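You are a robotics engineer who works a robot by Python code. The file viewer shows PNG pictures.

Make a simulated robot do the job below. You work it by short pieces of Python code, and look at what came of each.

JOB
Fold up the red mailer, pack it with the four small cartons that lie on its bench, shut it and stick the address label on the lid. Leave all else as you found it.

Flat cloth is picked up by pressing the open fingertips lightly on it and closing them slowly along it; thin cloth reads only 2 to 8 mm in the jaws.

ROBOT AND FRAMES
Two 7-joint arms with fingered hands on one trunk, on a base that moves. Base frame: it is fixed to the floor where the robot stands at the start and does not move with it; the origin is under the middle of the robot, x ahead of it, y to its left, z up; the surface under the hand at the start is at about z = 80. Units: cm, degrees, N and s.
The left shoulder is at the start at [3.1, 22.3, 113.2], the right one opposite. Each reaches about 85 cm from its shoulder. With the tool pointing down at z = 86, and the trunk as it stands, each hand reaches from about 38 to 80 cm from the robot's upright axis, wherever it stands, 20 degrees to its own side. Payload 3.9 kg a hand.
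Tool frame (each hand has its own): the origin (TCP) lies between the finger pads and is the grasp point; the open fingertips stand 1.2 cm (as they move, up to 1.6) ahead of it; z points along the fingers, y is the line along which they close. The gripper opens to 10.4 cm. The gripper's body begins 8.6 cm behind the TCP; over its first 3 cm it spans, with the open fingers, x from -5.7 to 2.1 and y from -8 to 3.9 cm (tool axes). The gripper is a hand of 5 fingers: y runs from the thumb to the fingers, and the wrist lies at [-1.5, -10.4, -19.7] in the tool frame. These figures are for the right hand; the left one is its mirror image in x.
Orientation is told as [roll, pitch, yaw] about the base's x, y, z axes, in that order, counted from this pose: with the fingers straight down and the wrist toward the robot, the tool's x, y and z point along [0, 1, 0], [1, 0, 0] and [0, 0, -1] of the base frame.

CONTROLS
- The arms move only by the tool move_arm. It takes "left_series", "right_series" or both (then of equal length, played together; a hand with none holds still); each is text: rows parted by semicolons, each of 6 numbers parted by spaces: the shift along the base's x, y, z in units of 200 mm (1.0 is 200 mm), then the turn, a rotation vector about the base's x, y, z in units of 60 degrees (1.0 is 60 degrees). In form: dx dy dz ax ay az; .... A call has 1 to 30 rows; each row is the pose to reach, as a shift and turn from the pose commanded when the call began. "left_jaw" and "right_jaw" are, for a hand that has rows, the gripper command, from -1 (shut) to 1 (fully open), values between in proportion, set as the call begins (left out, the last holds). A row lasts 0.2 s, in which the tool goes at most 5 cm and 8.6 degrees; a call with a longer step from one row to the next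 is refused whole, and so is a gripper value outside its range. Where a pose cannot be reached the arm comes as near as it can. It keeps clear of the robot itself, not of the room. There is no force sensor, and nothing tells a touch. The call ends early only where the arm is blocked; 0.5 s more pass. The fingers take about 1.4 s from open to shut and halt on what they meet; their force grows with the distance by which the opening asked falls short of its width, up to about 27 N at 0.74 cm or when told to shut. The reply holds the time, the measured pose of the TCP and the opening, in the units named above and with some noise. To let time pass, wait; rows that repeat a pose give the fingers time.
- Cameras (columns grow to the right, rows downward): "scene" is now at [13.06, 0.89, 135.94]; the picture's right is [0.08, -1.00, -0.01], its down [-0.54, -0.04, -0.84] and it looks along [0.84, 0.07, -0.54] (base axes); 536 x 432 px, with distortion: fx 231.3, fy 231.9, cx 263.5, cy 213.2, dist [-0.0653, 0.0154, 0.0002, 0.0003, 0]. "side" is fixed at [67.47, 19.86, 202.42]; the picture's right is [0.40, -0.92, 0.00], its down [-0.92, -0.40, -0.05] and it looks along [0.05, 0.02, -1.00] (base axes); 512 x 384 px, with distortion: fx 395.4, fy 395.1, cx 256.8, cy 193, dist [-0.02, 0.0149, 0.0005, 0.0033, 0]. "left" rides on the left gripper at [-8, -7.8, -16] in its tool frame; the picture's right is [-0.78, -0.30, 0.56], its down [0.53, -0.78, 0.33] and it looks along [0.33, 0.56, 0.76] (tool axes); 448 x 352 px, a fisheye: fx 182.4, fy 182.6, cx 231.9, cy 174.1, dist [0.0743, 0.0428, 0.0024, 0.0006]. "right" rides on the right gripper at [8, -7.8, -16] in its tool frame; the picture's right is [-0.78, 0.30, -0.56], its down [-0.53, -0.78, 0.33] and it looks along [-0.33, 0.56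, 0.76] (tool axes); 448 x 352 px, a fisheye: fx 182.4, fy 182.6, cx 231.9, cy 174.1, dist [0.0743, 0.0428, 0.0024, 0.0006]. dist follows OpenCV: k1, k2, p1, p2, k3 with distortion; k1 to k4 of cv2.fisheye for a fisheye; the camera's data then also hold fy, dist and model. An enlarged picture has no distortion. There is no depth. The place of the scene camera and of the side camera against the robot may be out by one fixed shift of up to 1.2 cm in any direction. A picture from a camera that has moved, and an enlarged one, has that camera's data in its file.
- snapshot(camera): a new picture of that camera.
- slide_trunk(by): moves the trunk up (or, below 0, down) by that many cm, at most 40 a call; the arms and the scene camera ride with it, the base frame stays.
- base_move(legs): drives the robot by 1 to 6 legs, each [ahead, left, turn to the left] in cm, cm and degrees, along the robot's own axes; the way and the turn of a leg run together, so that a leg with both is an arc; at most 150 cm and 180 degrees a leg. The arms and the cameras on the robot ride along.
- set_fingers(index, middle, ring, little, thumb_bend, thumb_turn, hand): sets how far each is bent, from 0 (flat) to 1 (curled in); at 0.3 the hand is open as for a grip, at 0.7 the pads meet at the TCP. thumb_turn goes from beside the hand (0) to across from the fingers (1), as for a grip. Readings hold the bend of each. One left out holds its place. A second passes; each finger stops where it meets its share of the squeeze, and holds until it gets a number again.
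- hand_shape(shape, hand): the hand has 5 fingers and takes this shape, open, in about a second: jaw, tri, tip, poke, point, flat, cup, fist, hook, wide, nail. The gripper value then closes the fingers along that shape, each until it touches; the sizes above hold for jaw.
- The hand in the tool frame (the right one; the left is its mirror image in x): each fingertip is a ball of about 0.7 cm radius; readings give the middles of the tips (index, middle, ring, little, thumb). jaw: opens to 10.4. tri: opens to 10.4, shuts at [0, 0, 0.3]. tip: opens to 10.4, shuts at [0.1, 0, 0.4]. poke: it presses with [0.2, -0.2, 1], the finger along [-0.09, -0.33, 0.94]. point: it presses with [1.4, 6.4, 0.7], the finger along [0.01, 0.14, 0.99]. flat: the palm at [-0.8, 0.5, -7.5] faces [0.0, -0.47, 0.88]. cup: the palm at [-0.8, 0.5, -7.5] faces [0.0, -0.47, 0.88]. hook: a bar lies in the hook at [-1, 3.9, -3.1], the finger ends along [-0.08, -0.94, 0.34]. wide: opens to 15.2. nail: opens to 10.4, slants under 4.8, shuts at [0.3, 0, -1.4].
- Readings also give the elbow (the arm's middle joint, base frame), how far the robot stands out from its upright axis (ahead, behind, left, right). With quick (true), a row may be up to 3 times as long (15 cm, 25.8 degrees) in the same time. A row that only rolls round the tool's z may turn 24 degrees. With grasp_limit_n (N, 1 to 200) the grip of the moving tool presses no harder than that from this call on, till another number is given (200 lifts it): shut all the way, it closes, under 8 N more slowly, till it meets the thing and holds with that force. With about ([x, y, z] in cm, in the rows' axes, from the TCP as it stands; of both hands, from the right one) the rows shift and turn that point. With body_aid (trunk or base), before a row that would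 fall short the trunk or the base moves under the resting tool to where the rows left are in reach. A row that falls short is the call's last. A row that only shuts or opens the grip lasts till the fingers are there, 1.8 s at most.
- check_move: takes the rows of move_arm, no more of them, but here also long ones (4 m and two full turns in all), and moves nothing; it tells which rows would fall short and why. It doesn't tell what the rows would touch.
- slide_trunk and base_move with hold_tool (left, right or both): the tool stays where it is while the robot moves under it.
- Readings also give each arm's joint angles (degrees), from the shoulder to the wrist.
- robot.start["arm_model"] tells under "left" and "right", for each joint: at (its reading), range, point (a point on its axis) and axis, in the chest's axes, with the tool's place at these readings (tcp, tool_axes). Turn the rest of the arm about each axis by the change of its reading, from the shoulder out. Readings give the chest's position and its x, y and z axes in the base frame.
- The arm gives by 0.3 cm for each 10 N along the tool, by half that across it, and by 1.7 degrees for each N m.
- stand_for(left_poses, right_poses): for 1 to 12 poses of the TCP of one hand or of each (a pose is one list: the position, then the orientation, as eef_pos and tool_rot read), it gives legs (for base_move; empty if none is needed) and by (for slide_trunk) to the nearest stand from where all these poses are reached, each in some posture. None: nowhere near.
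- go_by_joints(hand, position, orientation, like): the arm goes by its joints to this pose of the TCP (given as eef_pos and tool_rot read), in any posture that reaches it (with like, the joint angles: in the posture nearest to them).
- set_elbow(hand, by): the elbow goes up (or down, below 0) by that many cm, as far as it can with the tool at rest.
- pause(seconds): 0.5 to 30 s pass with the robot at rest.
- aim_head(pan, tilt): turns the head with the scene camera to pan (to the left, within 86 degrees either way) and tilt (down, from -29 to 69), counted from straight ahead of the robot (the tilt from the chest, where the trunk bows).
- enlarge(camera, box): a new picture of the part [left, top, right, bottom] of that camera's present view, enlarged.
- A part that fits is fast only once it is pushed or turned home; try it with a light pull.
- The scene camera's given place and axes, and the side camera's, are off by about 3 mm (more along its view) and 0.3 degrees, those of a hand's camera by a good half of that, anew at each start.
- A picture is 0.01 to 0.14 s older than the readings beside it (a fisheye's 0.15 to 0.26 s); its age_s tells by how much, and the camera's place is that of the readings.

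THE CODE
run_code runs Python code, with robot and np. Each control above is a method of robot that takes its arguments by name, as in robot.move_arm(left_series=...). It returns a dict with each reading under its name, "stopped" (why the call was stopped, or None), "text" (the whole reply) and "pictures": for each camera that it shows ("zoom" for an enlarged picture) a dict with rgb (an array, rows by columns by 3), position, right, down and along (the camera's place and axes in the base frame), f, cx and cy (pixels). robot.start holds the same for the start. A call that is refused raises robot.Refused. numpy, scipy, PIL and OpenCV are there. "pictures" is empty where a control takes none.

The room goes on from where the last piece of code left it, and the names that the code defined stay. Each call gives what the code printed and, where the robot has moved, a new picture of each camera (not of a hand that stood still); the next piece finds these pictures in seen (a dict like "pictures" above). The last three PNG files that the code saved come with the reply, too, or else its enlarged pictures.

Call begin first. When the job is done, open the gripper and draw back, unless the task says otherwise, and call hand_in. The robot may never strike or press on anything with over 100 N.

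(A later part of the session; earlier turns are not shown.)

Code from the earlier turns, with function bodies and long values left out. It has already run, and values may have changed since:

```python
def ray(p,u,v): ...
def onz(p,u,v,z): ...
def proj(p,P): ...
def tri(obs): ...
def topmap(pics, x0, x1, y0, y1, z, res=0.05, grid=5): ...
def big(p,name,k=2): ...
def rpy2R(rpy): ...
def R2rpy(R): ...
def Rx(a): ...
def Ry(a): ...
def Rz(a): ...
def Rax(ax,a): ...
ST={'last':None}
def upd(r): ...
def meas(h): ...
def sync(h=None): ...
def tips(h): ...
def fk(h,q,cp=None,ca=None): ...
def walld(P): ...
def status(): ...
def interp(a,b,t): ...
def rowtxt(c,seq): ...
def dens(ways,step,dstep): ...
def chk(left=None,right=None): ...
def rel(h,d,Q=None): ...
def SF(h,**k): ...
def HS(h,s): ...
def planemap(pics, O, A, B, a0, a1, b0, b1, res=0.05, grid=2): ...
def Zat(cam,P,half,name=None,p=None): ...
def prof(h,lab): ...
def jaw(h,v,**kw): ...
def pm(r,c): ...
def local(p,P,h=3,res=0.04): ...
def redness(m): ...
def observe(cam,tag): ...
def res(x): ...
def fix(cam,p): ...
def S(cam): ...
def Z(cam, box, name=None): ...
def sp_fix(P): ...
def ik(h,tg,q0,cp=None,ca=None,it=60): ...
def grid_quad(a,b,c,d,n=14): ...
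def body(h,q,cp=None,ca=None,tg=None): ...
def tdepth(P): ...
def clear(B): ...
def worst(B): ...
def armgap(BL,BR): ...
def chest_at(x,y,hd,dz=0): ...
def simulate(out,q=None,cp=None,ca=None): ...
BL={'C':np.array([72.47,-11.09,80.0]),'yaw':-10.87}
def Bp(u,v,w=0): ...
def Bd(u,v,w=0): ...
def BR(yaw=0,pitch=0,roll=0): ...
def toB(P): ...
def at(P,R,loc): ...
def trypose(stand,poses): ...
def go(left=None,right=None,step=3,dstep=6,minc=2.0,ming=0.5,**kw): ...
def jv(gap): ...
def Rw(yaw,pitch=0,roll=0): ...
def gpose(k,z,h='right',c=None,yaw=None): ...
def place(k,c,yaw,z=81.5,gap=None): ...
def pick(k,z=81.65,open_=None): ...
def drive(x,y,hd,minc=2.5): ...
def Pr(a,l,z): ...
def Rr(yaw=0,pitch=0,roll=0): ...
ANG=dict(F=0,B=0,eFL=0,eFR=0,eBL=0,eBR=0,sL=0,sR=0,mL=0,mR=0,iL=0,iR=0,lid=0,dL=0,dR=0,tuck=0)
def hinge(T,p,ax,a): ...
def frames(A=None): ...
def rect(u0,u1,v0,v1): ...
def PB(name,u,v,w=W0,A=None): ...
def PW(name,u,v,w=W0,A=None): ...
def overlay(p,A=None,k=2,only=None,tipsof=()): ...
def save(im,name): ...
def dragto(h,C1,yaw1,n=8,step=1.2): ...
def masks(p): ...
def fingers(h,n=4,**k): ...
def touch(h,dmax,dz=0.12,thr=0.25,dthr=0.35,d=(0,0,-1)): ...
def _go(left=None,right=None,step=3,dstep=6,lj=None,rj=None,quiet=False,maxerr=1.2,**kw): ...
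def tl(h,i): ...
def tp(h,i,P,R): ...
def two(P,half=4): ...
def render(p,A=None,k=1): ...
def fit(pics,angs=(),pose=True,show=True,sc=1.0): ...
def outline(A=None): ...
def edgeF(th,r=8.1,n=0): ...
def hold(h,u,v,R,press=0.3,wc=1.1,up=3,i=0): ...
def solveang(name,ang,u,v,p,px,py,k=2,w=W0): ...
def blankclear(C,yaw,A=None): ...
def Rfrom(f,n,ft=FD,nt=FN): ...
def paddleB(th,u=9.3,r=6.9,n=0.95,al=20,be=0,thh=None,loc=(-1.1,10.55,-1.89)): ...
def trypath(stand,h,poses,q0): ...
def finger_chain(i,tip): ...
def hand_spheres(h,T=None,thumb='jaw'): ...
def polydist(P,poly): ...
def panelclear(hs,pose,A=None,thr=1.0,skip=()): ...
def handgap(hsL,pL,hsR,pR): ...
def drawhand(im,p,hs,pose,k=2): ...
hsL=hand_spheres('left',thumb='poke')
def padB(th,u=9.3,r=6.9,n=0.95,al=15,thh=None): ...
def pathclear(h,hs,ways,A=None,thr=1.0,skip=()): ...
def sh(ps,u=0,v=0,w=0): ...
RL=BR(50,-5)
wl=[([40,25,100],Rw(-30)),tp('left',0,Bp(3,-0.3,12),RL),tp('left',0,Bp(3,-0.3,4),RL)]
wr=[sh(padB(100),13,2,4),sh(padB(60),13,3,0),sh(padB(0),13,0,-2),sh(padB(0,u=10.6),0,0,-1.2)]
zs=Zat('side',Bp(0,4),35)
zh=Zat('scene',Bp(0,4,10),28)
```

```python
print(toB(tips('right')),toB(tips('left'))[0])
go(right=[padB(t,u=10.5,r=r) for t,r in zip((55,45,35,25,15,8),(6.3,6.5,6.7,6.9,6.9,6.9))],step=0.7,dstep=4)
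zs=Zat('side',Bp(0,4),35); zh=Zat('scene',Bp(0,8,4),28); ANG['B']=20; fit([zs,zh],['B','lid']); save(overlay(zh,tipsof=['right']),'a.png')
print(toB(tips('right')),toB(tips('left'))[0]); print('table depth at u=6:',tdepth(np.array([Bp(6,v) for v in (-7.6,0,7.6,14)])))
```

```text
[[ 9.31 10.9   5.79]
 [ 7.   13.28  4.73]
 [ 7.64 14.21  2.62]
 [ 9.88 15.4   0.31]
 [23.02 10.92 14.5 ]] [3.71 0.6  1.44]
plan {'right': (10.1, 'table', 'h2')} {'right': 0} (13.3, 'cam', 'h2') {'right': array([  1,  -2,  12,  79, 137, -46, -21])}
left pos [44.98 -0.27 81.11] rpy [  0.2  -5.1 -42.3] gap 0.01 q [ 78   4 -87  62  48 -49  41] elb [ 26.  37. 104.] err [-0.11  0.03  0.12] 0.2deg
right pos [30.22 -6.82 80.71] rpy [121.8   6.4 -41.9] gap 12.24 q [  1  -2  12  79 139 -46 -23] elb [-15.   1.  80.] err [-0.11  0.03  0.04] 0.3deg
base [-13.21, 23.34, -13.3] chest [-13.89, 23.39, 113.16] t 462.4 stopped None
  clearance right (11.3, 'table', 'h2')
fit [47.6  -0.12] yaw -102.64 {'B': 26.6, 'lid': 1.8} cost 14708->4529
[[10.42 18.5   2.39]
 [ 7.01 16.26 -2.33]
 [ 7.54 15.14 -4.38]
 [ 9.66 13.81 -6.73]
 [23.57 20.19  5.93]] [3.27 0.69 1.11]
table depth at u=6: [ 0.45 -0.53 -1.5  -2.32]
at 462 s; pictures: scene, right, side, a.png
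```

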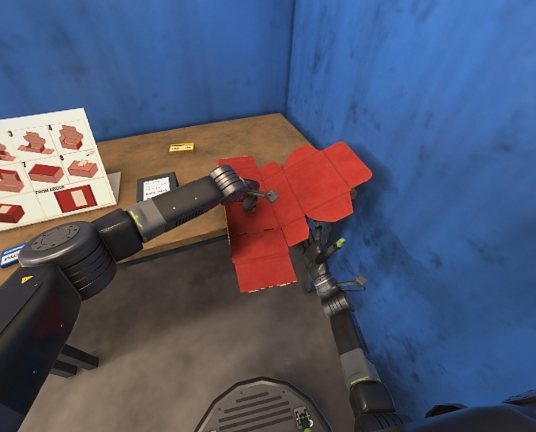

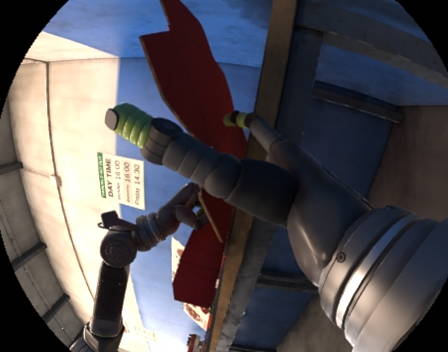

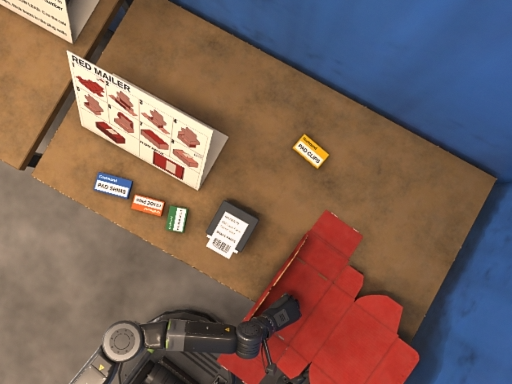

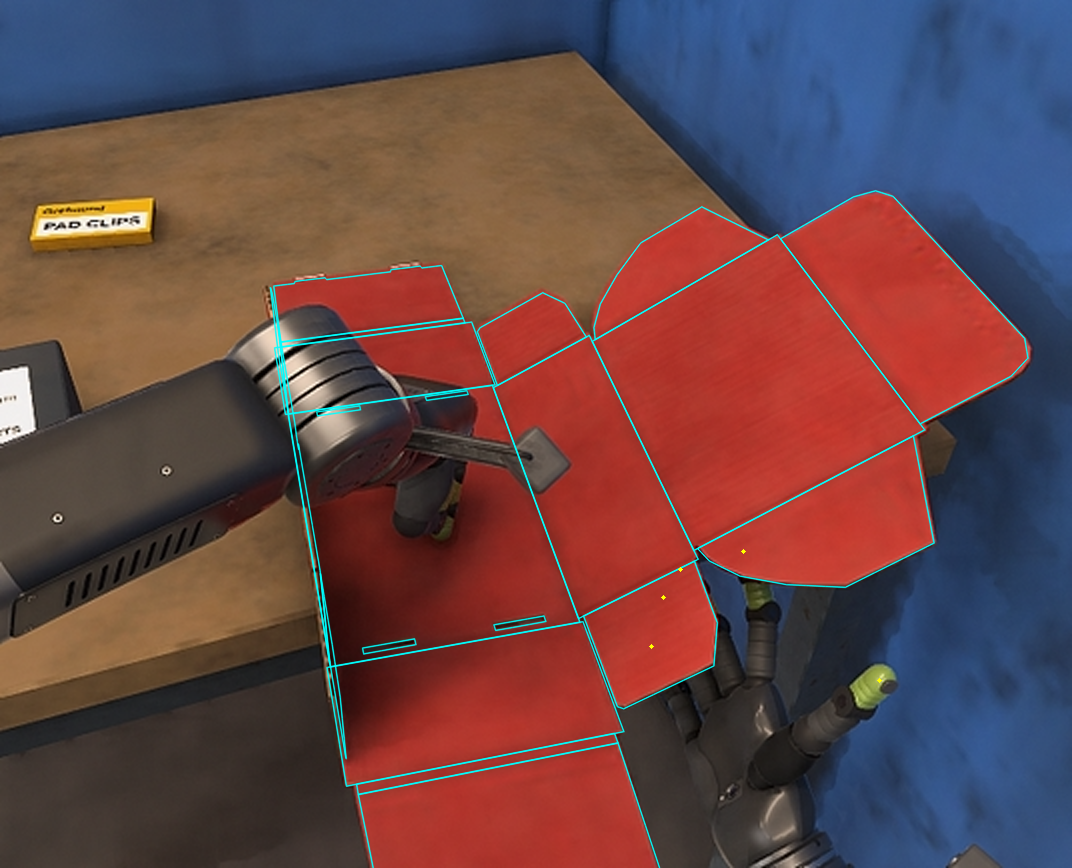

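```python
r=ST['last']; print(r['right_bend'],r['right_fingertips']); r=upd(robot.pause(seconds=0.5)); print(r['right_bend'],r['right_fingertips'])
Zat('right',tips('right')[0],8,'a.png'); Zat('left',tips('right')[0],10,'b.png'); Zat('scene',tips('right')[0]+[-5,0,0],10,'c.png')
```

```text
[0.06, 0.0, 0.0, 0.0, 0.34, 0.02] [[4.66, 8.17, -2.56], [-1.06, 10.57, -1.85], [-3.26, 9.79, -2.37], [-5.55, 7.57, -3.64], [10.8, -2.8, -8.05]]
[0.06, 0.0, 0.0, 0.0, 0.34, 0.02] [[4.66, 8.17, -2.56], [-1.06, 10.57, -1.85], [-3.26, 9.79, -2.37], [-5.55, 7.57, -3.64], [10.8, -2.8, -8.05]]
at 463 s; pictures: scene, side, a.png, b.png, c.png
```

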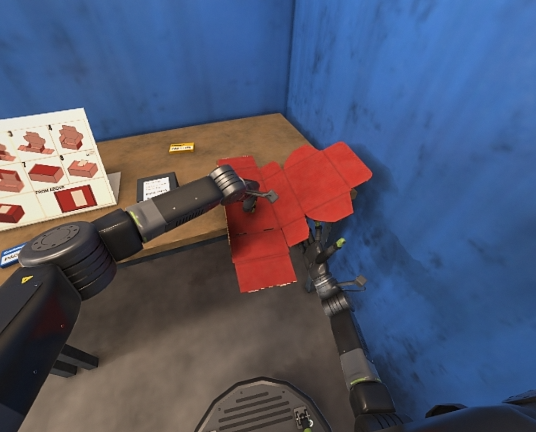

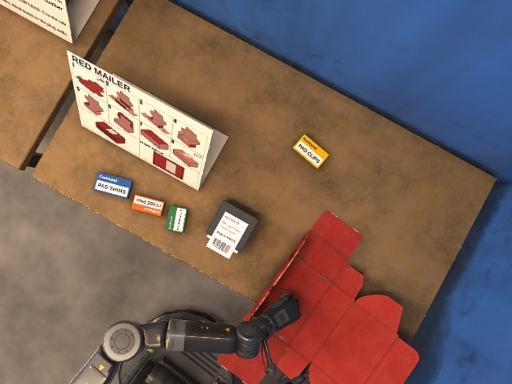

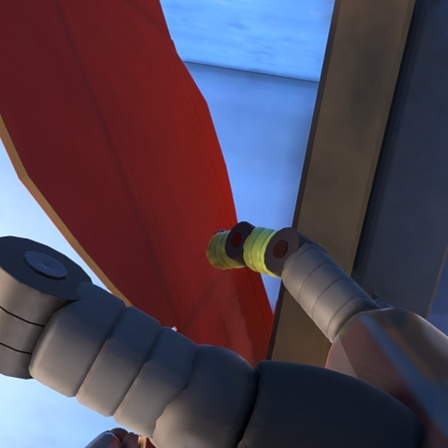

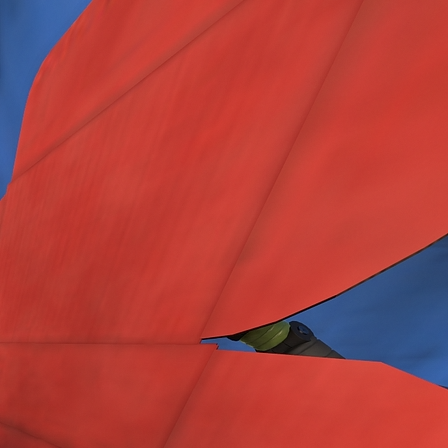

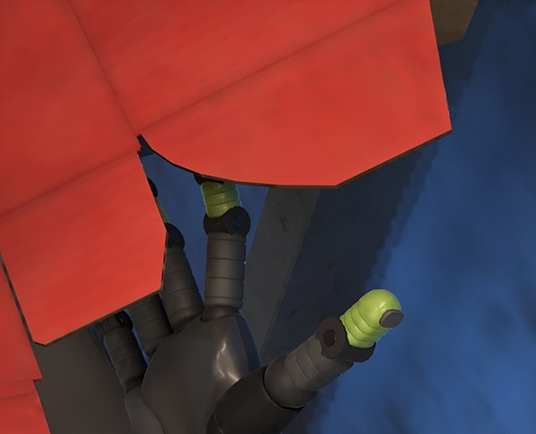

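```python
go(right=rel('right',Bd(12,0,0)),step=2,quiet=True)
HS('right','flat'); fingers('right',thumb_turn=0,thumb_bend=0.3); T=fingers('right',index=0,middle=0,ring=0,little=0)
hsR=hand_spheres('right',thumb='line'); LM=tl('right',1)
zs=Zat('side',Bp(0,4),35); zh=Zat('scene',Bp(0,8,4),28); fit([zs,zh],['B','lid'])
def padM(th,u=5.3,r=7.2,n=0.95,al=20,dth=4):
    t=np.radians(th); P=Bp(u,7.65+r*np.cos(t)+n*np.sin(t),0.15+r*np.sin(t)-n*np.cos(t)); N=Bd(0,-np.sin(t),np.cos(t))
    t=np.radians(th+dth); Nh=Bd(0,-np.sin(t),np.cos(t)); U=Bd(1,0,0); a=np.radians(al)
    return at(P,Rfrom(-U*np.cos(a)+N*np.sin(a),Nh),LM)
for th in (22,27,35,45,60,80,105,131): print(th,panelclear(hsR,padM(th),{'B':max(th,26.6),'lid':0}))
trypath((-13.2,23.3,-13.3),'right',[padM(t) for t in (22,40,60,90,110,131)],ST['last']['right_joint angles'])
res_=[]
for v in (0,1,2):
  for yw in (10,25,40,55,70):
    for pt in (-20,-10,0):
      for rl in (-15,0,15):
        ps=tp('left',0,Bp(4,v,1.1),BR(yw,pt,rl)); c=panelclear(hsL,ps,{'B':106,'lid':0},thr=4,skip=('indextip','index2')); c.pop('TABLE',0); c.pop('base',0)
        res_.append((min([x[0] for x in c.values()]+[4]),v,yw,pt,rl,c))
for v in (0,1,2):
    for x in sorted([x for x in res_ if x[1]==v],key=lambda x:-x[0])[:3]: print(x)
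```

```text
right bend [0.0, 0.0, 0.0, 0.0, 0.34, 0.01] tips [[1.19, 9.61, -2.58], [-1.06, 10.57, -1.85], [-3.26, 9.79, -2.37], [-5.55, 7.57, -3.64], [10.84, -2.77, -8.11]]
right bend [0.0, 0.0, 0.0, 0.0, 0.34, 0.01] tips [[1.19, 9.61, -2.58], [-1.06, 10.57, -1.85], [-3.26, 9.79, -2.37], [-5.55, 7.57, -3.64], [10.84, -2.77, -8.11]]
fit [47.61 -0.14] yaw -102.73 {'B': 28.6, 'lid': -1.1} cost 4412->4168
22 {'B': (0.6, 'middletip'), 'lid': (0.9, 'middletip')}
27 {'B': (0.1, 'middletip'), 'lid': (0.2, 'indextip')}
35 {'B': (0.1, 'middletip'), 'lid': (0.2, 'indextip')}
45 {'B': (0.1, 'middletip'), 'lid': (0.2, 'indextip')}
60 {'B': (0.0, 'middletip'), 'lid': (0.2, 'indextip')}
80 {'B': (0.1, 'middletip'), 'lid': (0.2, 'indextip')}
105 {'B': (0.0, 'middletip'), 'lid': (0.2, 'indextip')}
131 {'B': (0.1, 'middletip'), 'lid': (0.2, 'indextip')}
(-13.2, 23.3, -13.3)
   e0.0 [  2   2   5  82 156 -43   0] (9.4, 'table', 'h2') elb [-15.  -1.  80.] wr [ 13. -10.  73.]
   e0.0 [  1   8   2  89 148 -36  -4] (9.4, 'table', 'h2') elb [-16.  -4.  81.] wr [ 13. -12.  77.]
   e0.0 [  1  17  -5  97 137 -26  -5] (9.8, 'table', 'h2') elb [-17.  -8.  82.] wr [ 13. -13.  81.]
   e0.0 [ 13  44 -35 108 123   5   3] (9.1, 'wall', 'elbow') elb [-15. -22.  89.] wr [ 13. -11.  87.]
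   e0.0 [ 41  54 -70 113 146  26 -20] (4.4, 'wall', 'elbow') elb [ -9. -27.  97.] wr [14. -8. 90.]
   e0.0 [ 57  51 -87 116 164  42 -45] (5.1, 'wall', 'elbow') elb [ -4. -27. 100.] wr [15. -4. 92.]
(1.9, 0, 40, -10, 0, {'F': (1.9, 'thumb0'), 'B': (3.0, 'index0'), 'lid': (1.9, 'index0'), 'eFR': (3.9, 'thumb0'), 'dR': (3.5, 'cam')})
(1.7, 0, 40, -20, 15, {'F': (1.8, 'flange'), 'B': (2.7, 'index0'), 'lid': (1.7, 'index0'), 'eFR': (2.0, 'flange'), 'sR': (3.6, 'thumb1'), 'dR': (3.6, 'palm')})
(1.6, 0, 40, 0, -15, {'F': (1.6, 'thumb0'), 'B': (3.2, 'index0'), 'lid': (2.3, 'index0'), 'tuck': (3.8, 'cam'), 'dR': (3.4, 'cam')})
(1.8, 1, 40, -20, 0, {'F': (1.8, 'flange'), 'B': (3.0, 'index0'), 'lid': (2.1, 'index0'), 'eFR': (2.3, 'flange')})
(1.4, 1, 10, -10, -15, {'F': (1.5, 'thumb0'), 'B': (1.6, 'middle0'), 'lid': (1.4, 'middle0')})
(1.4, 1, 25, -20, 15, {'F': (1.7, 'flange'), 'B': (2.1, 'middle0'), 'lid': (1.4, 'index0'), 'eFR': (1.9, 'flange'), 'dR': (3.4, 'palm')})
(1.4, 2, 40, -10, -15, {'F': (1.8, 'palm'), 'B': (2.2, 'index0'), 'lid': (1.4, 'index0')})
(1.4, 2, 55, -10, -15, {'F': (1.4, 'palm'), 'B': (2.6, 'index0'), 'lid': (1.9, 'index0'), 'eFR': (3.7, 'flange'), 'dR': (1.5, 'cam')})
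(1.3, 2, 25, -20, 0, {'F': (1.9, 'flange'), 'B': (1.6, 'middle1'), 'lid': (1.3, 'index0'), 'eFR': (3.5, 'flange')})
at 472 s; pictures: scene, right, side, 783_zoom.png, 785_zoom.png
```

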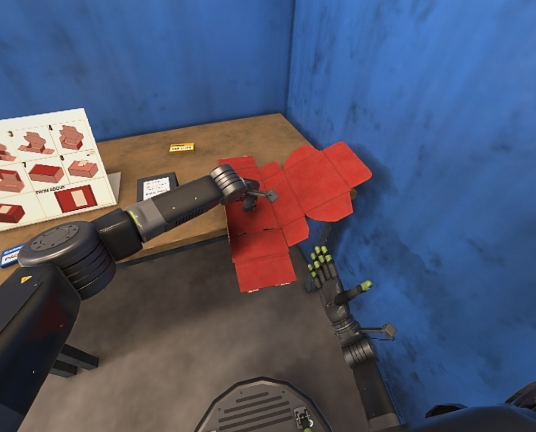

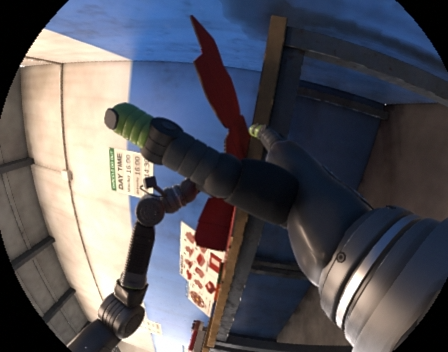

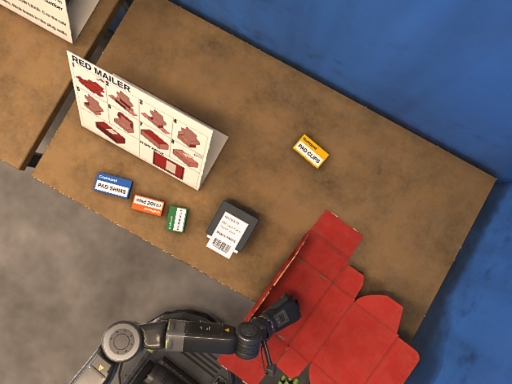

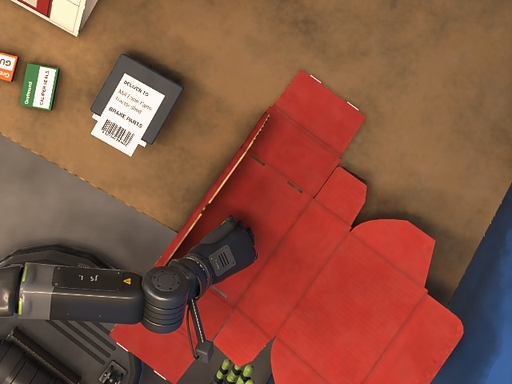

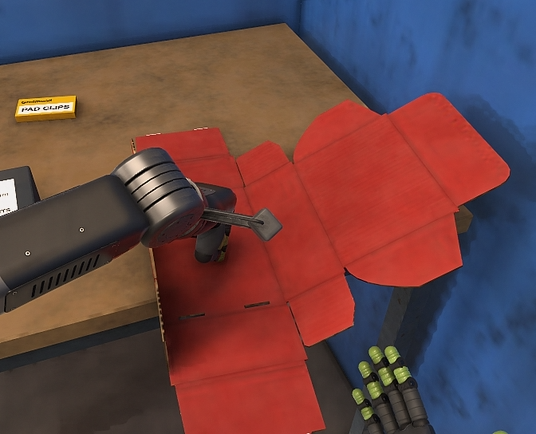

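```python
ANG['B']=28; ANG['lid']=0
def padM(th,u=5.0,r=7.2,n=0.95,al=20,dth=2):
    t=np.radians(th); P=Bp(u,7.65+r*np.cos(t)+n*np.sin(t),0.15+r*np.sin(t)-n*np.cos(t)); N=Bd(0,-np.sin(t),np.cos(t))
    t=np.radians(th+dth); Nh=Bd(0,-np.sin(t),np.cos(t)); U=Bd(1,0,0); a=np.radians(al)
    be=np.interp(th,[35,80],[0,22])
    return at(P,Rax(N,be)@Rfrom(-U*np.cos(a)+N*np.sin(a),Nh),LM)
print(toB(padM(90)[0]+padM(90)[1]@[-1.5,-10.4,-19.7]))
for th in (22,35,45,60,80,105,131): print(th,panelclear(hsR,padM(th),{'B':max(th,28)}))
print(simulate(dens({'right':[sh(padM(20),10)]+[padM(t) for t in range(22,132,4)]},2,5)))
RL=BR(40,-15,-8)
print(panelclear(hsL,tp('left',0,Bp(4,1.5,1.1),RL),{'B':105},thr=3,skip=('indextip','index2')))
```

```text
[29.26 17.74 16.66]
22 {'B': (0.8, 'middletip')}
35 {'B': (0.1, 'middletip'), 'lid': (0.3, 'indextip')}
45 {'B': (0.1, 'middletip'), 'lid': (0.3, 'indextip'), 'dR': (0.8, 'thumbtip')}
60 {'B': (0.0, 'middletip'), 'lid': (0.3, 'indextip'), 'dR': (0.9, 'thumb2')}
80 {'B': (0.0, 'middletip'), 'lid': (0.3, 'indextip')}
105 {'B': (0.0, 'middletip'), 'lid': (0.3, 'indextip')}
131 {'B': (0.0, 'middletip'), 'lid': (0.3, 'indextip')}
({'left': array([ 78.3,   3.9, -87. ,  62.1,  48.6, -49.2,  40.9]), 'right': array([ 109.09,   29.21, -147.  ,  115.52,  164.  ,   49.68,   19.45])}, {'right': (1.3, 'wall', 'elbow')}, {'right': np.float64(4.9)}, (0.4, 'cam', 'h2'))
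{'base': (1.9, 'thumb2'), 'F': (1.9, 'palm'), 'B': (2.8, 'middle1'), 'lid': (2.0, 'index0'), 'TABLE': (2.2, 'thumb2')}
at 472 s; pictures: none, as the robot has not moved
```

```python
PM=dict(al=20,be=0,dth=2)
def padM(th,u=5.0,r=7.2,n=0.95):
    al=np.interp(th,[30,80],[20,PM['al']]); be=np.interp(th,[30,80],[0,PM['be']]); dth=PM['dth']
    t=np.radians(th); P=Bp(u,7.65+r*np.cos(t)+n*np.sin(t),0.15+r*np.sin(t)-n*np.cos(t)); N=Bd(0,-np.sin(t),np.cos(t))
    t=np.radians(th+dth); Nh=Bd(0,-np.sin(t),np.cos(t)); U=Bd(1,0,0); a=np.radians(al)
    return at(P,Rax(N,be)@Rfrom(-U*np.cos(a)+N*np.sin(a),Nh),LM)
for al in (20,32,42):
  for be in (-12,0,10):
    PM.update(al=al,be=be)
    q,W,E,G=simulate(dens({'right':[sh(padM(20),10)]+[padM(t) for t in range(22,132,6)]},3,6))
    c={}
    for th in (45,60,80,105,131):
        for k,v in panelclear(hsR,padM(th),{'B':th},skip=('middle',),thr=1.2).items(): c[k]=min(c.get(k,(9,)),v)
    print(al,be,np.round(q['right']),W,E,c)
```

```text
20 -12 [ 45.  52. -76. 108. 140.  24. -34.] {'right': (4.9, 'wall', 'elbow')} {'right': 0} {'B': (0.3, 'ringtip'), 'lid': (0.3, 'indextip')}
20 0 [ 58.  50. -87. 115. 164.  41. -42.] {'right': (4.4, 'wall', 'elbow')} {'right': 0} {'B': (0.3, 'ringtip'), 'lid': (0.3, 'indextip')}
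20 10 [ 107.   29. -147.  117.  164.   56.   11.] {'right': (3.0, 'wall', 'elbow')} {'right': np.float64(1.2)} {'B': (0.3, 'ringtip'), 'lid': (0.3, 'indextip'), 'dR': (0.8, 'thumb2')}
32 -12 [ 21.  43. -33. 108.  57. -27.  38.] {'right': (7.9, 'wall', 'elbow')} {'right': 0} {'B': (0.4, 'ringtip'), 'lid': (0.4, 'indextip')}
32 0 [  95.   50. -126.  114.  161.   28.  -15.] {'right': (1.9, 'wall', 'elbow')} {'right': 0} {'B': (0.4, 'ringtip'), 'lid': (0.4, 'indextip')}
32 10 [ 114.   36. -147.  117.  164.   34.    9.] {'right': (1.3, 'wall', 'elbow')} {'right': np.float64(0.4)} {'B': (0.4, 'ringtip'), 'lid': (0.4, 'indextip')}
42 -12 [ 28.  46. -34. 105.  77. -36.  25.] {'right': (7.1, 'wall', 'elbow')} {'right': 0} {'B': (0.4, 'ringtip'), 'lid': (0.4, 'indextip')}
42 0 [ 38.  50. -45. 110.  62. -39.  57.] {'right': (4.9, 'wall', 'elbow')} {'right': 0} {'B': (0.4, 'ringtip'), 'lid': (0.4, 'indextip')}
42 10 [ 47.  51. -54. 113.  56. -45.  77.] {'right': (3.5, 'wall', 'elbow')} {'right': 0} {'B': (0.4, 'ringtip'), 'lid': (0.4, 'indextip')}
at 472 s; pictures: none, as the robot has not moved
```

```python
PM.update(al=40,be=-12)
go(left=rel('left',[0,0,2.5]),quiet=True)
hold('left',4,1.3,RL,press=0.5,up=2.5)
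wr=[sh(padM(22),11),padM(23)]
print(pathclear('right',hsR,wr,thr=1.5))
go(right=wr,step=1.5,quiet=True)
go(right=[padM(t,r=np.interp(t,[30,70],[7.2,6.8])) for t in range(26,71,4)],step=0.7,dstep=4); print(toB(tips('right')),ST['last']['right_fingertips'])
sv=dict(BL)
zs=Zat('side',Bp(0,4),35); zh=Zat('scene',Bp(0,4,10),28); ANG['B']=68; fit([zs,zh],['B']); save(overlay(zh,tipsof=['right']),'a.png'); save(overlay(zs),'b.png')
```

```text
hold left [4.16 1.16 0.82] err [-0.05  0.05  0.3 ]
{'eBR': (0.7, 'middletip', 14, 22), 'dR': (1.2, 'indextip', 13, 22), 'B': (0.7, 'middletip', 14, 22), 'lid': (1.0, 'middletip', 15, 22)}
plan {'right': (7.8, 'table', 'h2')} {'right': 0} (15.3, 'h2', 'h2') {'right': array([ 10,  15,   1,  79, 134, -55, -17])}
left pos [43.45 -0.23 81.09] rpy [ -7.5 -15.1 -62.5] gap 0.01 q [ 73  12 -81  63  77 -32  -1] elb [ 26.  41. 101.] err [-0.09  0.05  0.25] 0.6deg
right pos [30.79 -4.46 86.29] rpy [109.2  -8.7 -21.8] gap 15.33 q [  9  15   1  80 134 -54 -17] elb [-13.  -8.  81.] err [-0.11 -0.03  0.09] 0.4deg
base [-13.21, 23.34, -13.3] chest [-13.95, 23.39, 113.01] t 484.3 stopped None
  clearance right (8.1, 'table', 'h2')
[[ 6.39 12.48  7.92]
 [ 4.7  11.59  6.29]
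 [ 5.51 10.69  3.96]
 [ 7.36 10.85  1.07]
 [21.06 18.4  13.35]] [[1.15, 9.81, -2.85], [-0.97, 11.07, -2.38], [-3.26, 9.79, -2.37], [-5.55, 7.57, -3.64], [10.84, -2.77, -8.11]]
fit [47.78  1.  ] yaw -104.28 {'B': 59.8} cost 15249->4247
at 485 s; pictures: scene, right, left, side, a.png, b.png
```

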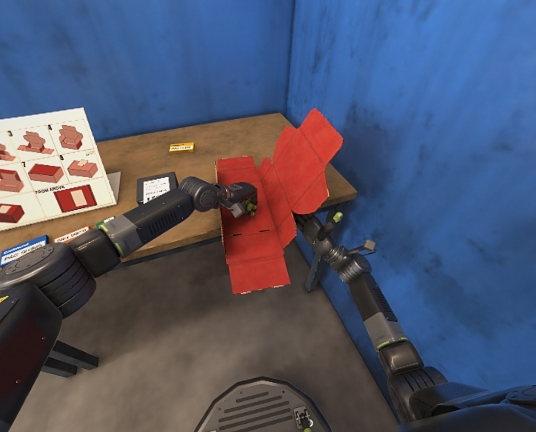

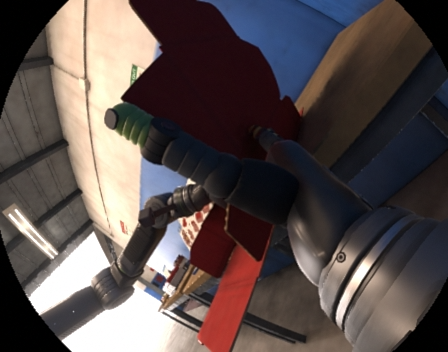

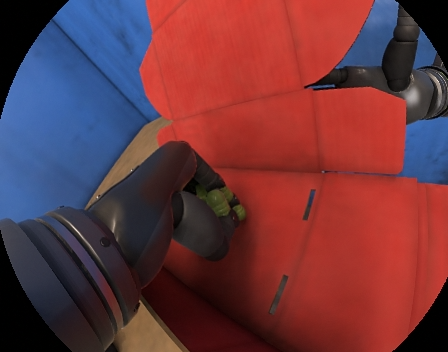

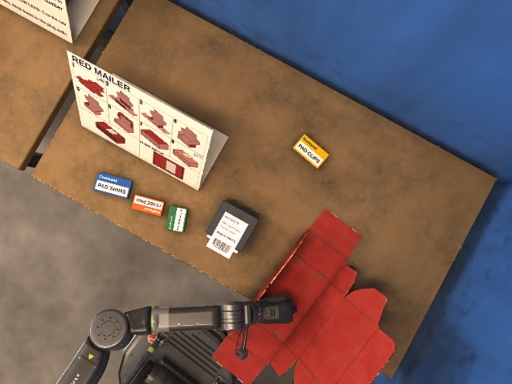

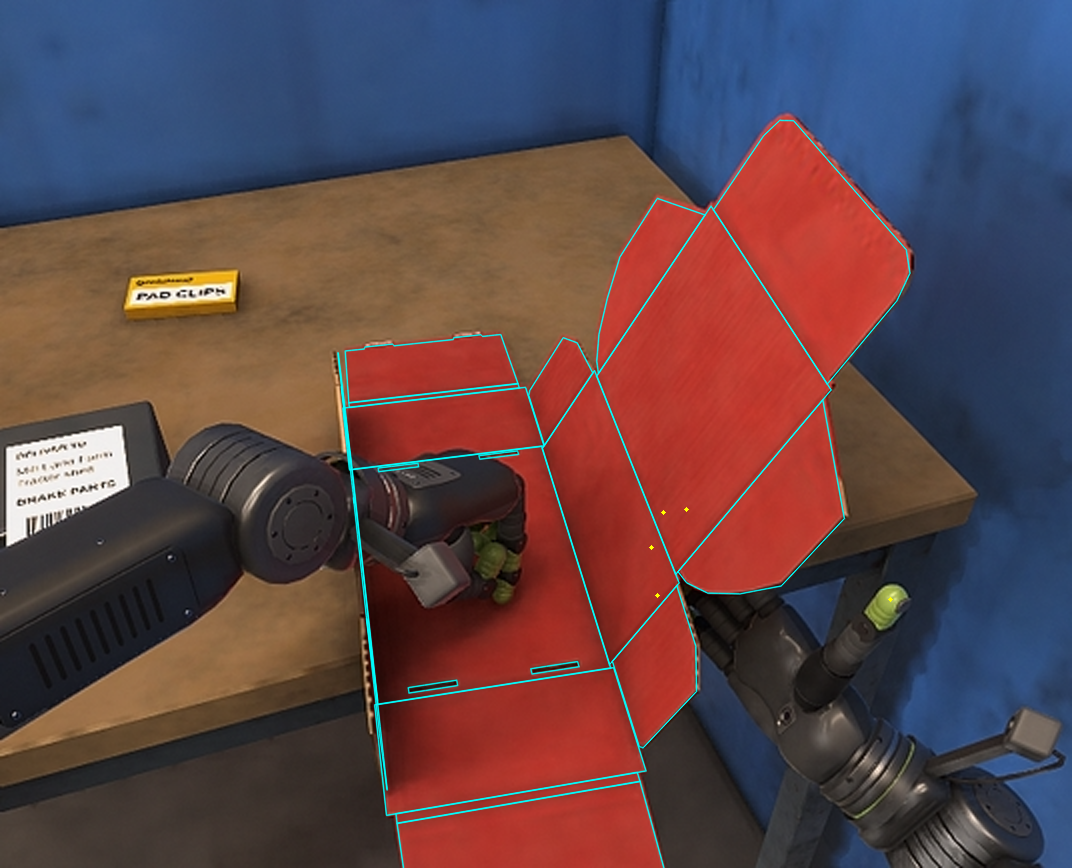

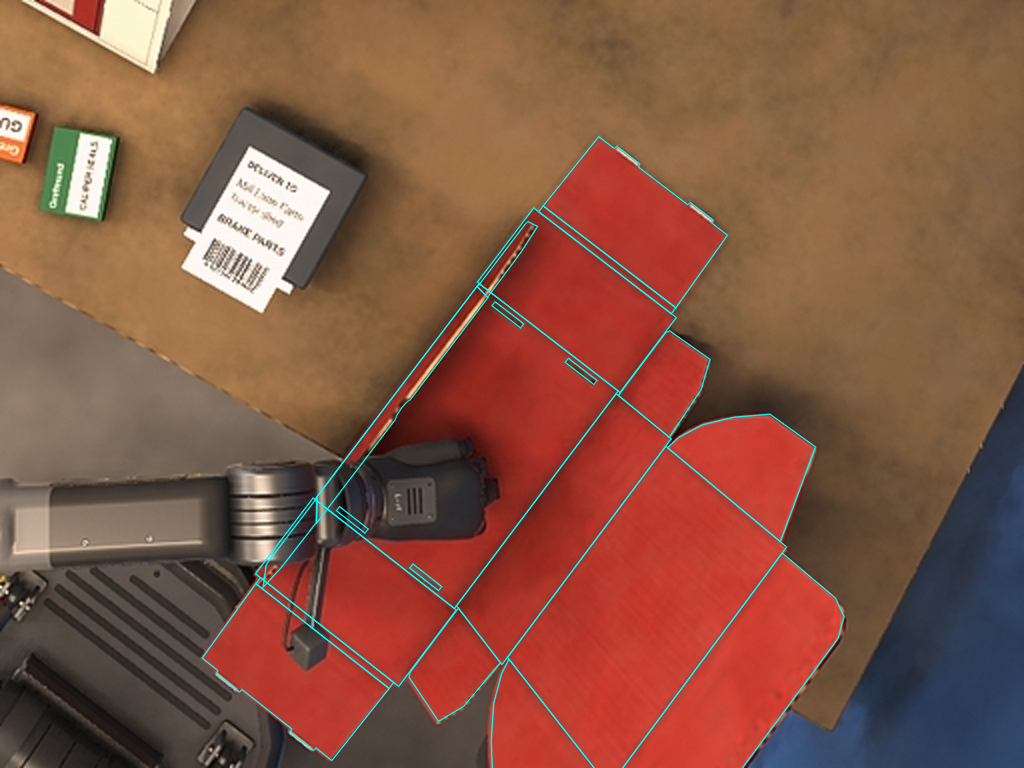

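```python
print(toB(tips('left'))[0],tl('left',0))
go(left=rel('left',[0,0,-0.5]),step=0.3,quiet=True); status()
go(right=[padM(t,r=6.8,n=0.4) for t in range(62,87,4)],step=0.7,dstep=4); print(toB(tips('right')),ST['last']['right_fingertips'])
print(toB(tips('left'))[0],tl('left',0))
zs=Zat('side',Bp(0,4),35); zh=Zat('scene',Bp(0,4,12),28); ANG['B']=84; fit([zs,zh],['B']); save(overlay(zh,tipsof=['right']),'a.png'); save(overlay(zs),'b.png')
```

```text
[4.76 1.77 1.13] [-0.36 -0.9  -0.24]
left pos [43.61 -0.32 81.1 ] rpy [ -7.8 -15.4 -62.5] gap 0.01 q [ 73  11 -81  63  77 -32  -1] elb [ 25.  41. 101.] err [ 0.07 -0.04  0.76] 0.5deg
right pos [30.8  -4.56 86.26] rpy [109.2  -8.6 -21.8] gap 15.30 q [  9  15   1  80 134 -54 -17] elb [-13.  -8.  81.] err [-0.1  -0.13  0.06] 0.4deg
base [-13.21, 23.34, -13.3] chest [-13.98, 23.39, 113.01] t 485.7 stopped None
plan {'right': (7.7, 'table', 'h2')} {'right': 0} (13.0, 'h2', 'h2') {'right': array([ 10,  20,  -5,  87, 123, -49, -17])}
left pos [43.55 -0.37 81.02] rpy [ -7.7 -15.1 -62.5] gap 0.01 q [ 73  11 -81  63  77 -32  -1] elb [ 26.  41. 101.] err [ 0.01 -0.09  0.68] 0.4deg
right pos [30.95 -1.59 85.68] rpy [ 92.6 -14.  -17.3] gap 15.17 q [  9  20  -4  87 124 -48 -18] elb [-13. -11.  82.] err [-0.27 -0.26  0.16] 1.0deg
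base [-13.21, 23.34, -13.3] chest [-13.99, 23.42, 113.11] t 489.3 stopped None
  clearance right (8.3, 'table', 'h2')
[[ 6.87  9.55  9.  ]
 [ 5.14  9.    6.42]
 [ 5.62  9.48  4.78]
 [ 7.13 10.5   1.97]
 [21.33 14.96 15.16]] [[1.17, 9.48, -2.37], [-1.77, 10.5, -1.86], [-3.23, 9.66, -2.44], [-5.55, 7.57, -3.64], [10.84, -2.77, -8.11]]
[4.7  1.89 1.06] [-0.42 -0.94 -0.24]
fit [47.75  0.99] yaw -104.38 {'B': 84.4} cost 6096->5747
at 489 s; pictures: scene, right, side, a.png, b.png
```

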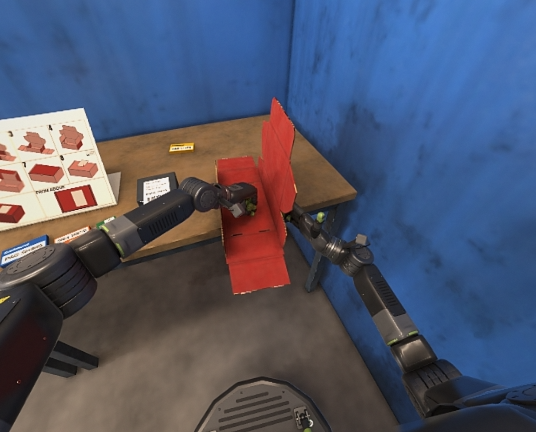

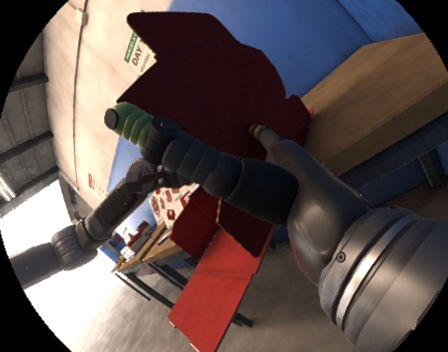

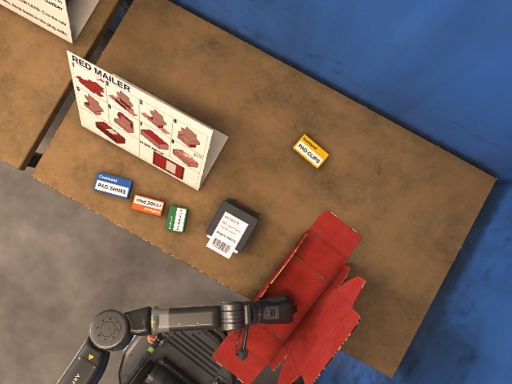

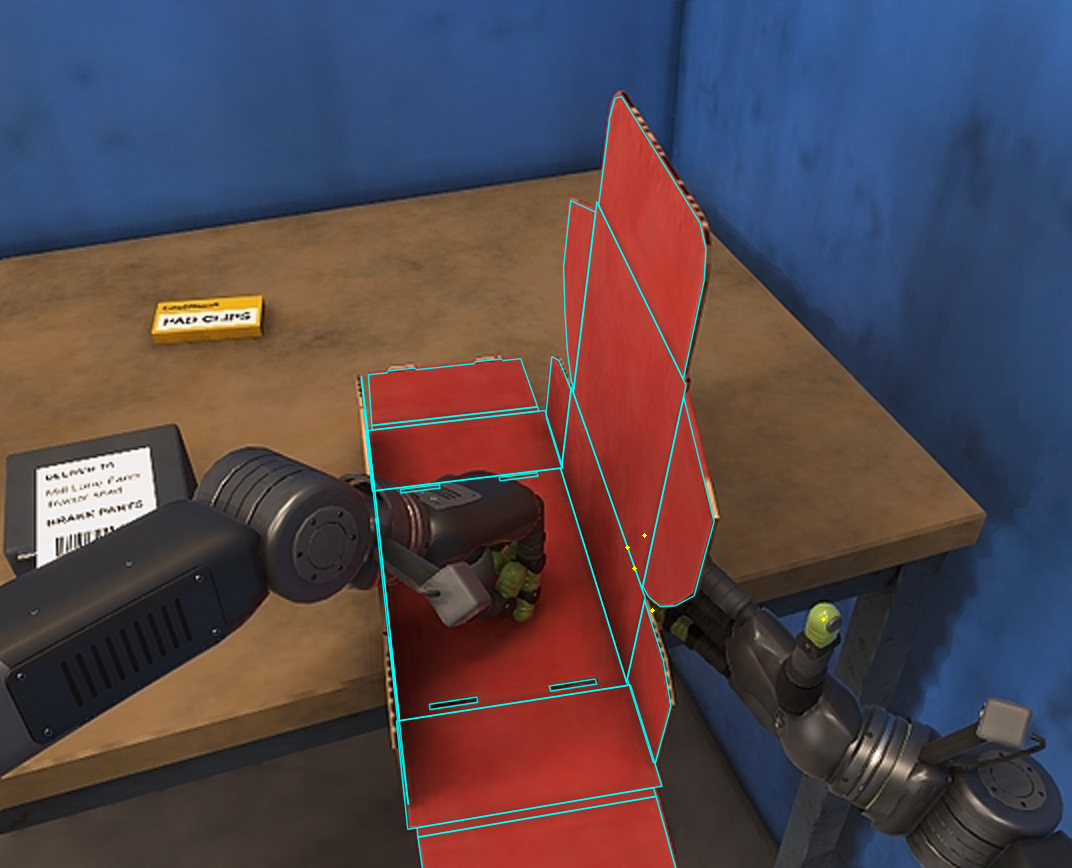

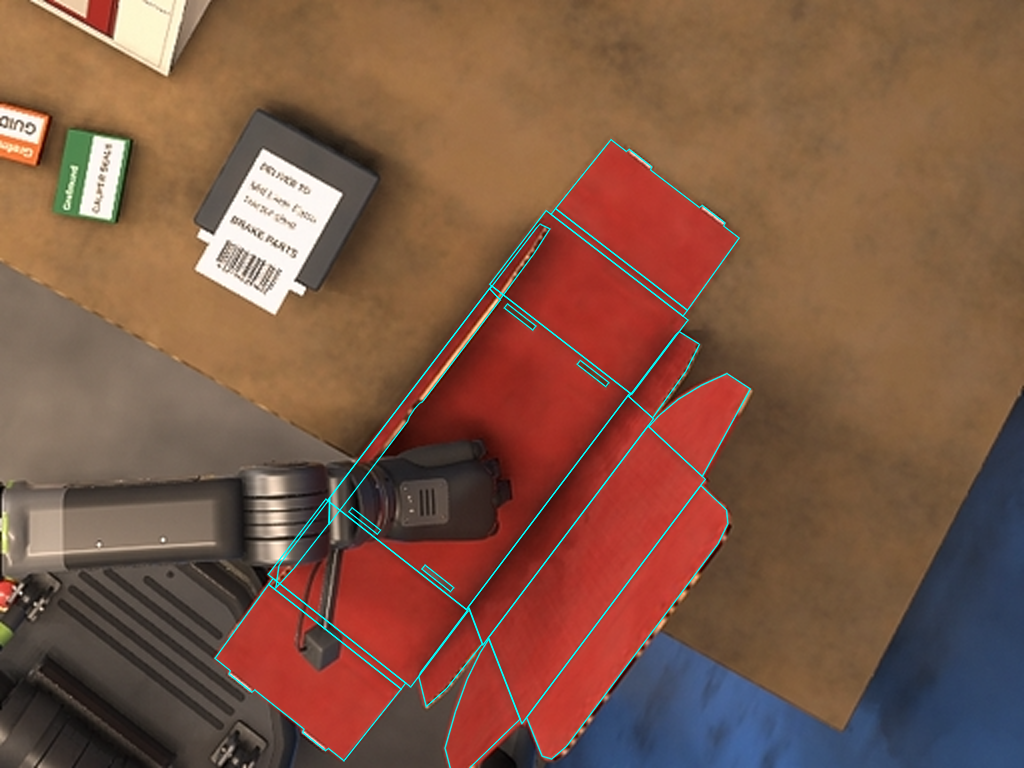

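```python
hsL=hand_spheres('left',thumb='poke')
for b in (95,100,104): print(b,panelclear(hsL,meas('left'),{'B':b},thr=2.5,skip=('indextip','index2')))
go(right=[padM(t,r=6.8,n=0.5) for t in range(90,103,4)],step=0.7,dstep=4,quiet=True); upd(robot.pause(seconds=1))
zs=Zat('side',Bp(0,4),35); zh=Zat('scene',Bp(0,4,12),28); ANG['B']=101; fit([zs,zh],['B','lid']); save(overlay(zh),'a.png')
go(right=[padM(t,r=6.8,n=n) for t,n in zip(range(96,49,-6),np.linspace(0.6,1.6,8))],step=0.8,dstep=5,quiet=True); upd(robot.pause(seconds=1))
zs=Zat('side',Bp(0,4),35); zh=Zat('scene',Bp(0,4,12),28); ANG['B']=62; fit([zs,zh],['B','lid']); save(overlay(zh),'b.png'); print(ST['last']['right_fingertips']); status()
```

```text
95 {'base': (1.6, 'thumb2'), 'F': (1.9, 'flange'), 'TABLE': (1.9, 'thumb2')}
100 {'base': (1.6, 'thumb2'), 'F': (1.9, 'flange'), 'B': (2.4, 'middle1'), 'lid': (1.9, 'index0'), 'TABLE': (1.9, 'thumb2')}
104 {'base': (1.6, 'thumb2'), 'F': (1.9, 'flange'), 'B': (1.8, 'index0'), 'lid': (1.2, 'index0'), 'TABLE': (1.9, 'thumb2')}
fit [47.65  1.03] yaw -104.35 {'B': 101.9, 'lid': 0.8} cost 8430->6173
fit [47.82  0.88] yaw -104.16 {'B': 62.3, 'lid': -1.5} cost 5263->4053
[[1.25, 9.76, -2.73], [-1.04, 10.8, -2.05], [-3.23, 9.66, -2.44], [-5.55, 7.57, -3.64], [10.8, -2.91, -8.09]]
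left pos [43.54 -0.4  81.05] rpy [ -7.6 -15.3 -62.4] gap 0.01 q [ 72  11 -81  63  77 -32  -1] elb [ 26.  41. 101.] err [-0.   -0.12  0.71] 0.7deg
right pos [30.6  -4.61 86.85] rpy [124.7   1.1 -28. ] gap 15.28 q [  5   7   4  82 141 -49 -14] elb [-14.  -4.  80.] err [-0.11 -0.08  0.05] 0.3deg
base [-13.21, 23.34, -13.3] chest [-13.97, 23.42, 113.12] t 496.9 stopped None
at 497 s; pictures: scene, right, side, a.png, b.png
```

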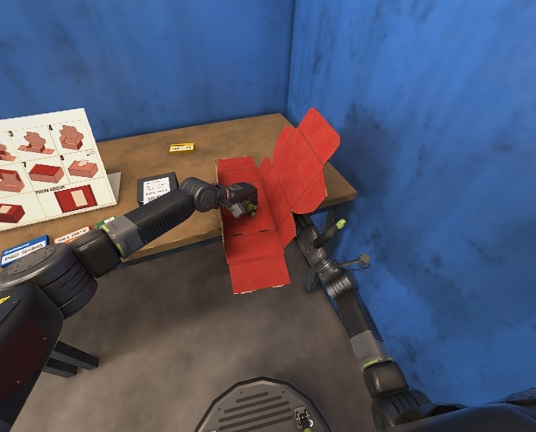

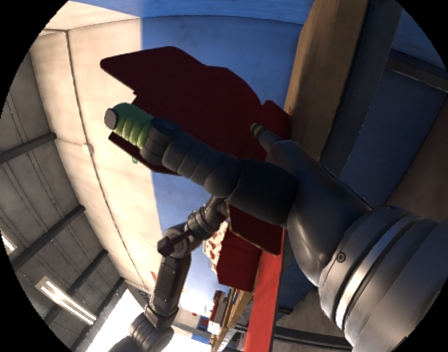

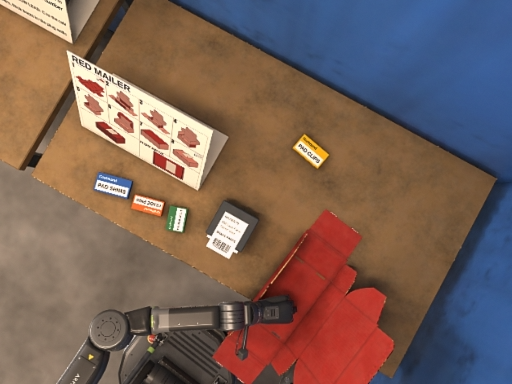

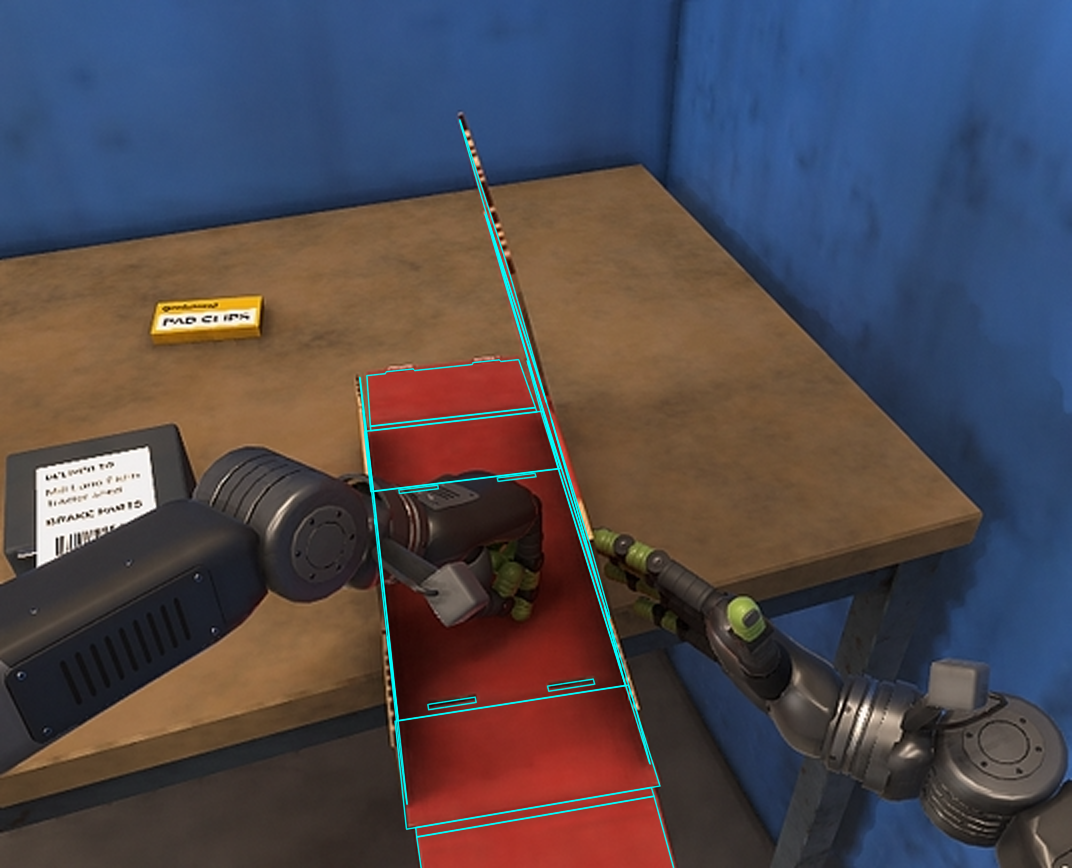

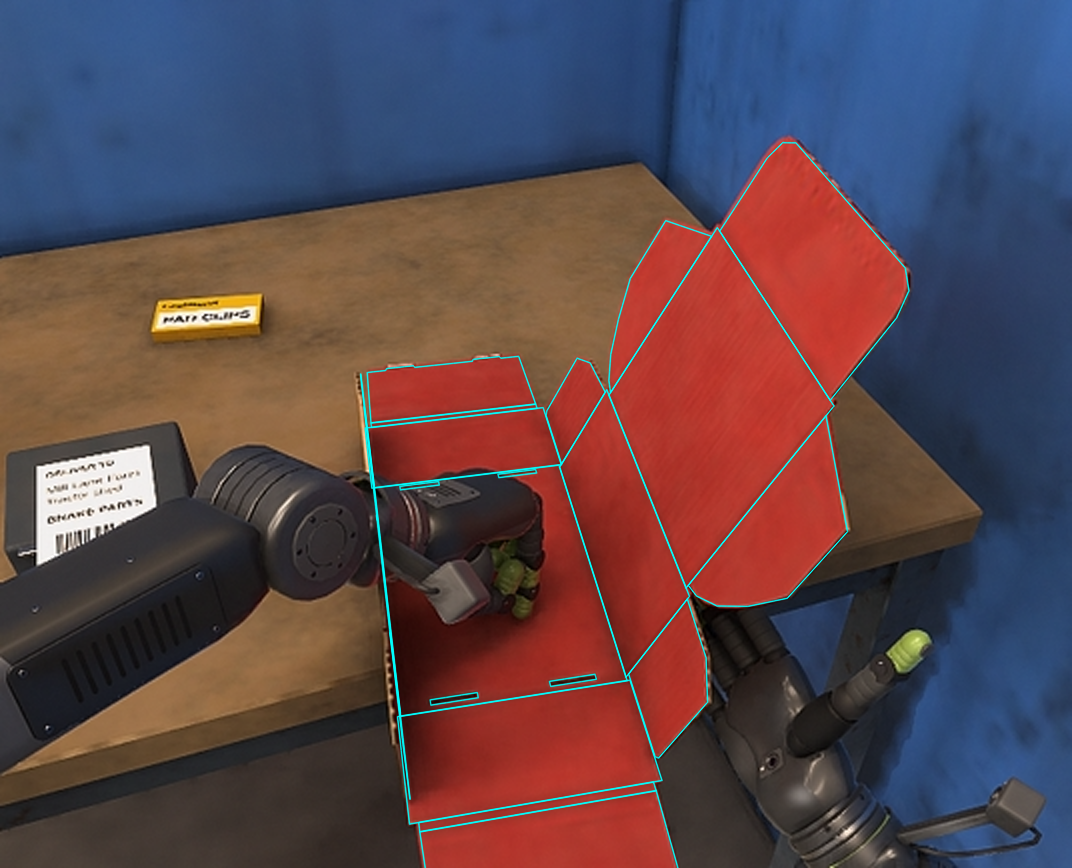

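```python
ANG['lid']=0; ANG['F']=91
go(left=rel('left',Bd(0,-1,12)),step=2,quiet=True)
go(left=(Bp(6,-14,16),BR(15,-10)),quiet=True)
HS('left','jaw'); jaw('left',1); fingers('left',thumb_turn=0.0,thumb_bend=0.3); fingers('left',index=0.3,middle=0.3,ring=0.3,little=0.3)
hsL=hand_spheres('left',thumb='line')
T=np.array(ST['last']['left_fingertips'])
RL=BR(0,-12)
PS=at(Bp(5.7,-8.75,1.25),RL,T[:3].mean(0))
print(panelclear(hsL,PS,{'B':131},thr=3))
print(toB(PS[0]+T@RL.T))
print(simulate(dens({'left':[sh(PS,0,-2,8),sh(PS,0,-1.5,0),PS]},2,5)))
```

```text
left bend [0.31, 0.3, 0.3, 0.29, 0.34, 0.09] tips [[-0.64, 5.91, 0.33], [1.13, 5.88, 0.41], [2.69, 5.89, 0.08], [4.28, 5.67, -1.91], [-10.69, -3.2, -7.15]]
left bend [0.31, 0.3, 0.3, 0.3, 0.35, 0.04] tips [[-0.64, 5.91, 0.33], [1.13, 5.88, 0.41], [2.69, 5.89, 0.08], [4.28, 5.67, -1.91], [-10.75, -2.75, -7.95]]
{'base': (0.6, 'middletip'), 'F': (0.1, 'middle2'), 'TABLE': (0.4, 'middletip'), 'disp': (2.8, 'palm')}
[[  7.4   -8.72   1.2 ]
 [  5.63  -8.73   1.11]
 [  4.07  -8.79   1.44]
 [  2.48  -9.42   3.34]
 [ 17.51 -18.91   7.5 ]]
({'left': array([ 69.92,  22.73, -67.07,  52.57, 111.61, -68.18, -75.67]), 'right': array([  4.6,   6.9,   3.7,  82.6, 140.7, -49.1, -13.5])}, {'left': (1.6, 'disp', 'h2')}, {'left': 0}, (26.9, 'h2', 'h2'))
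at 510 s; pictures: scene, left, side
```

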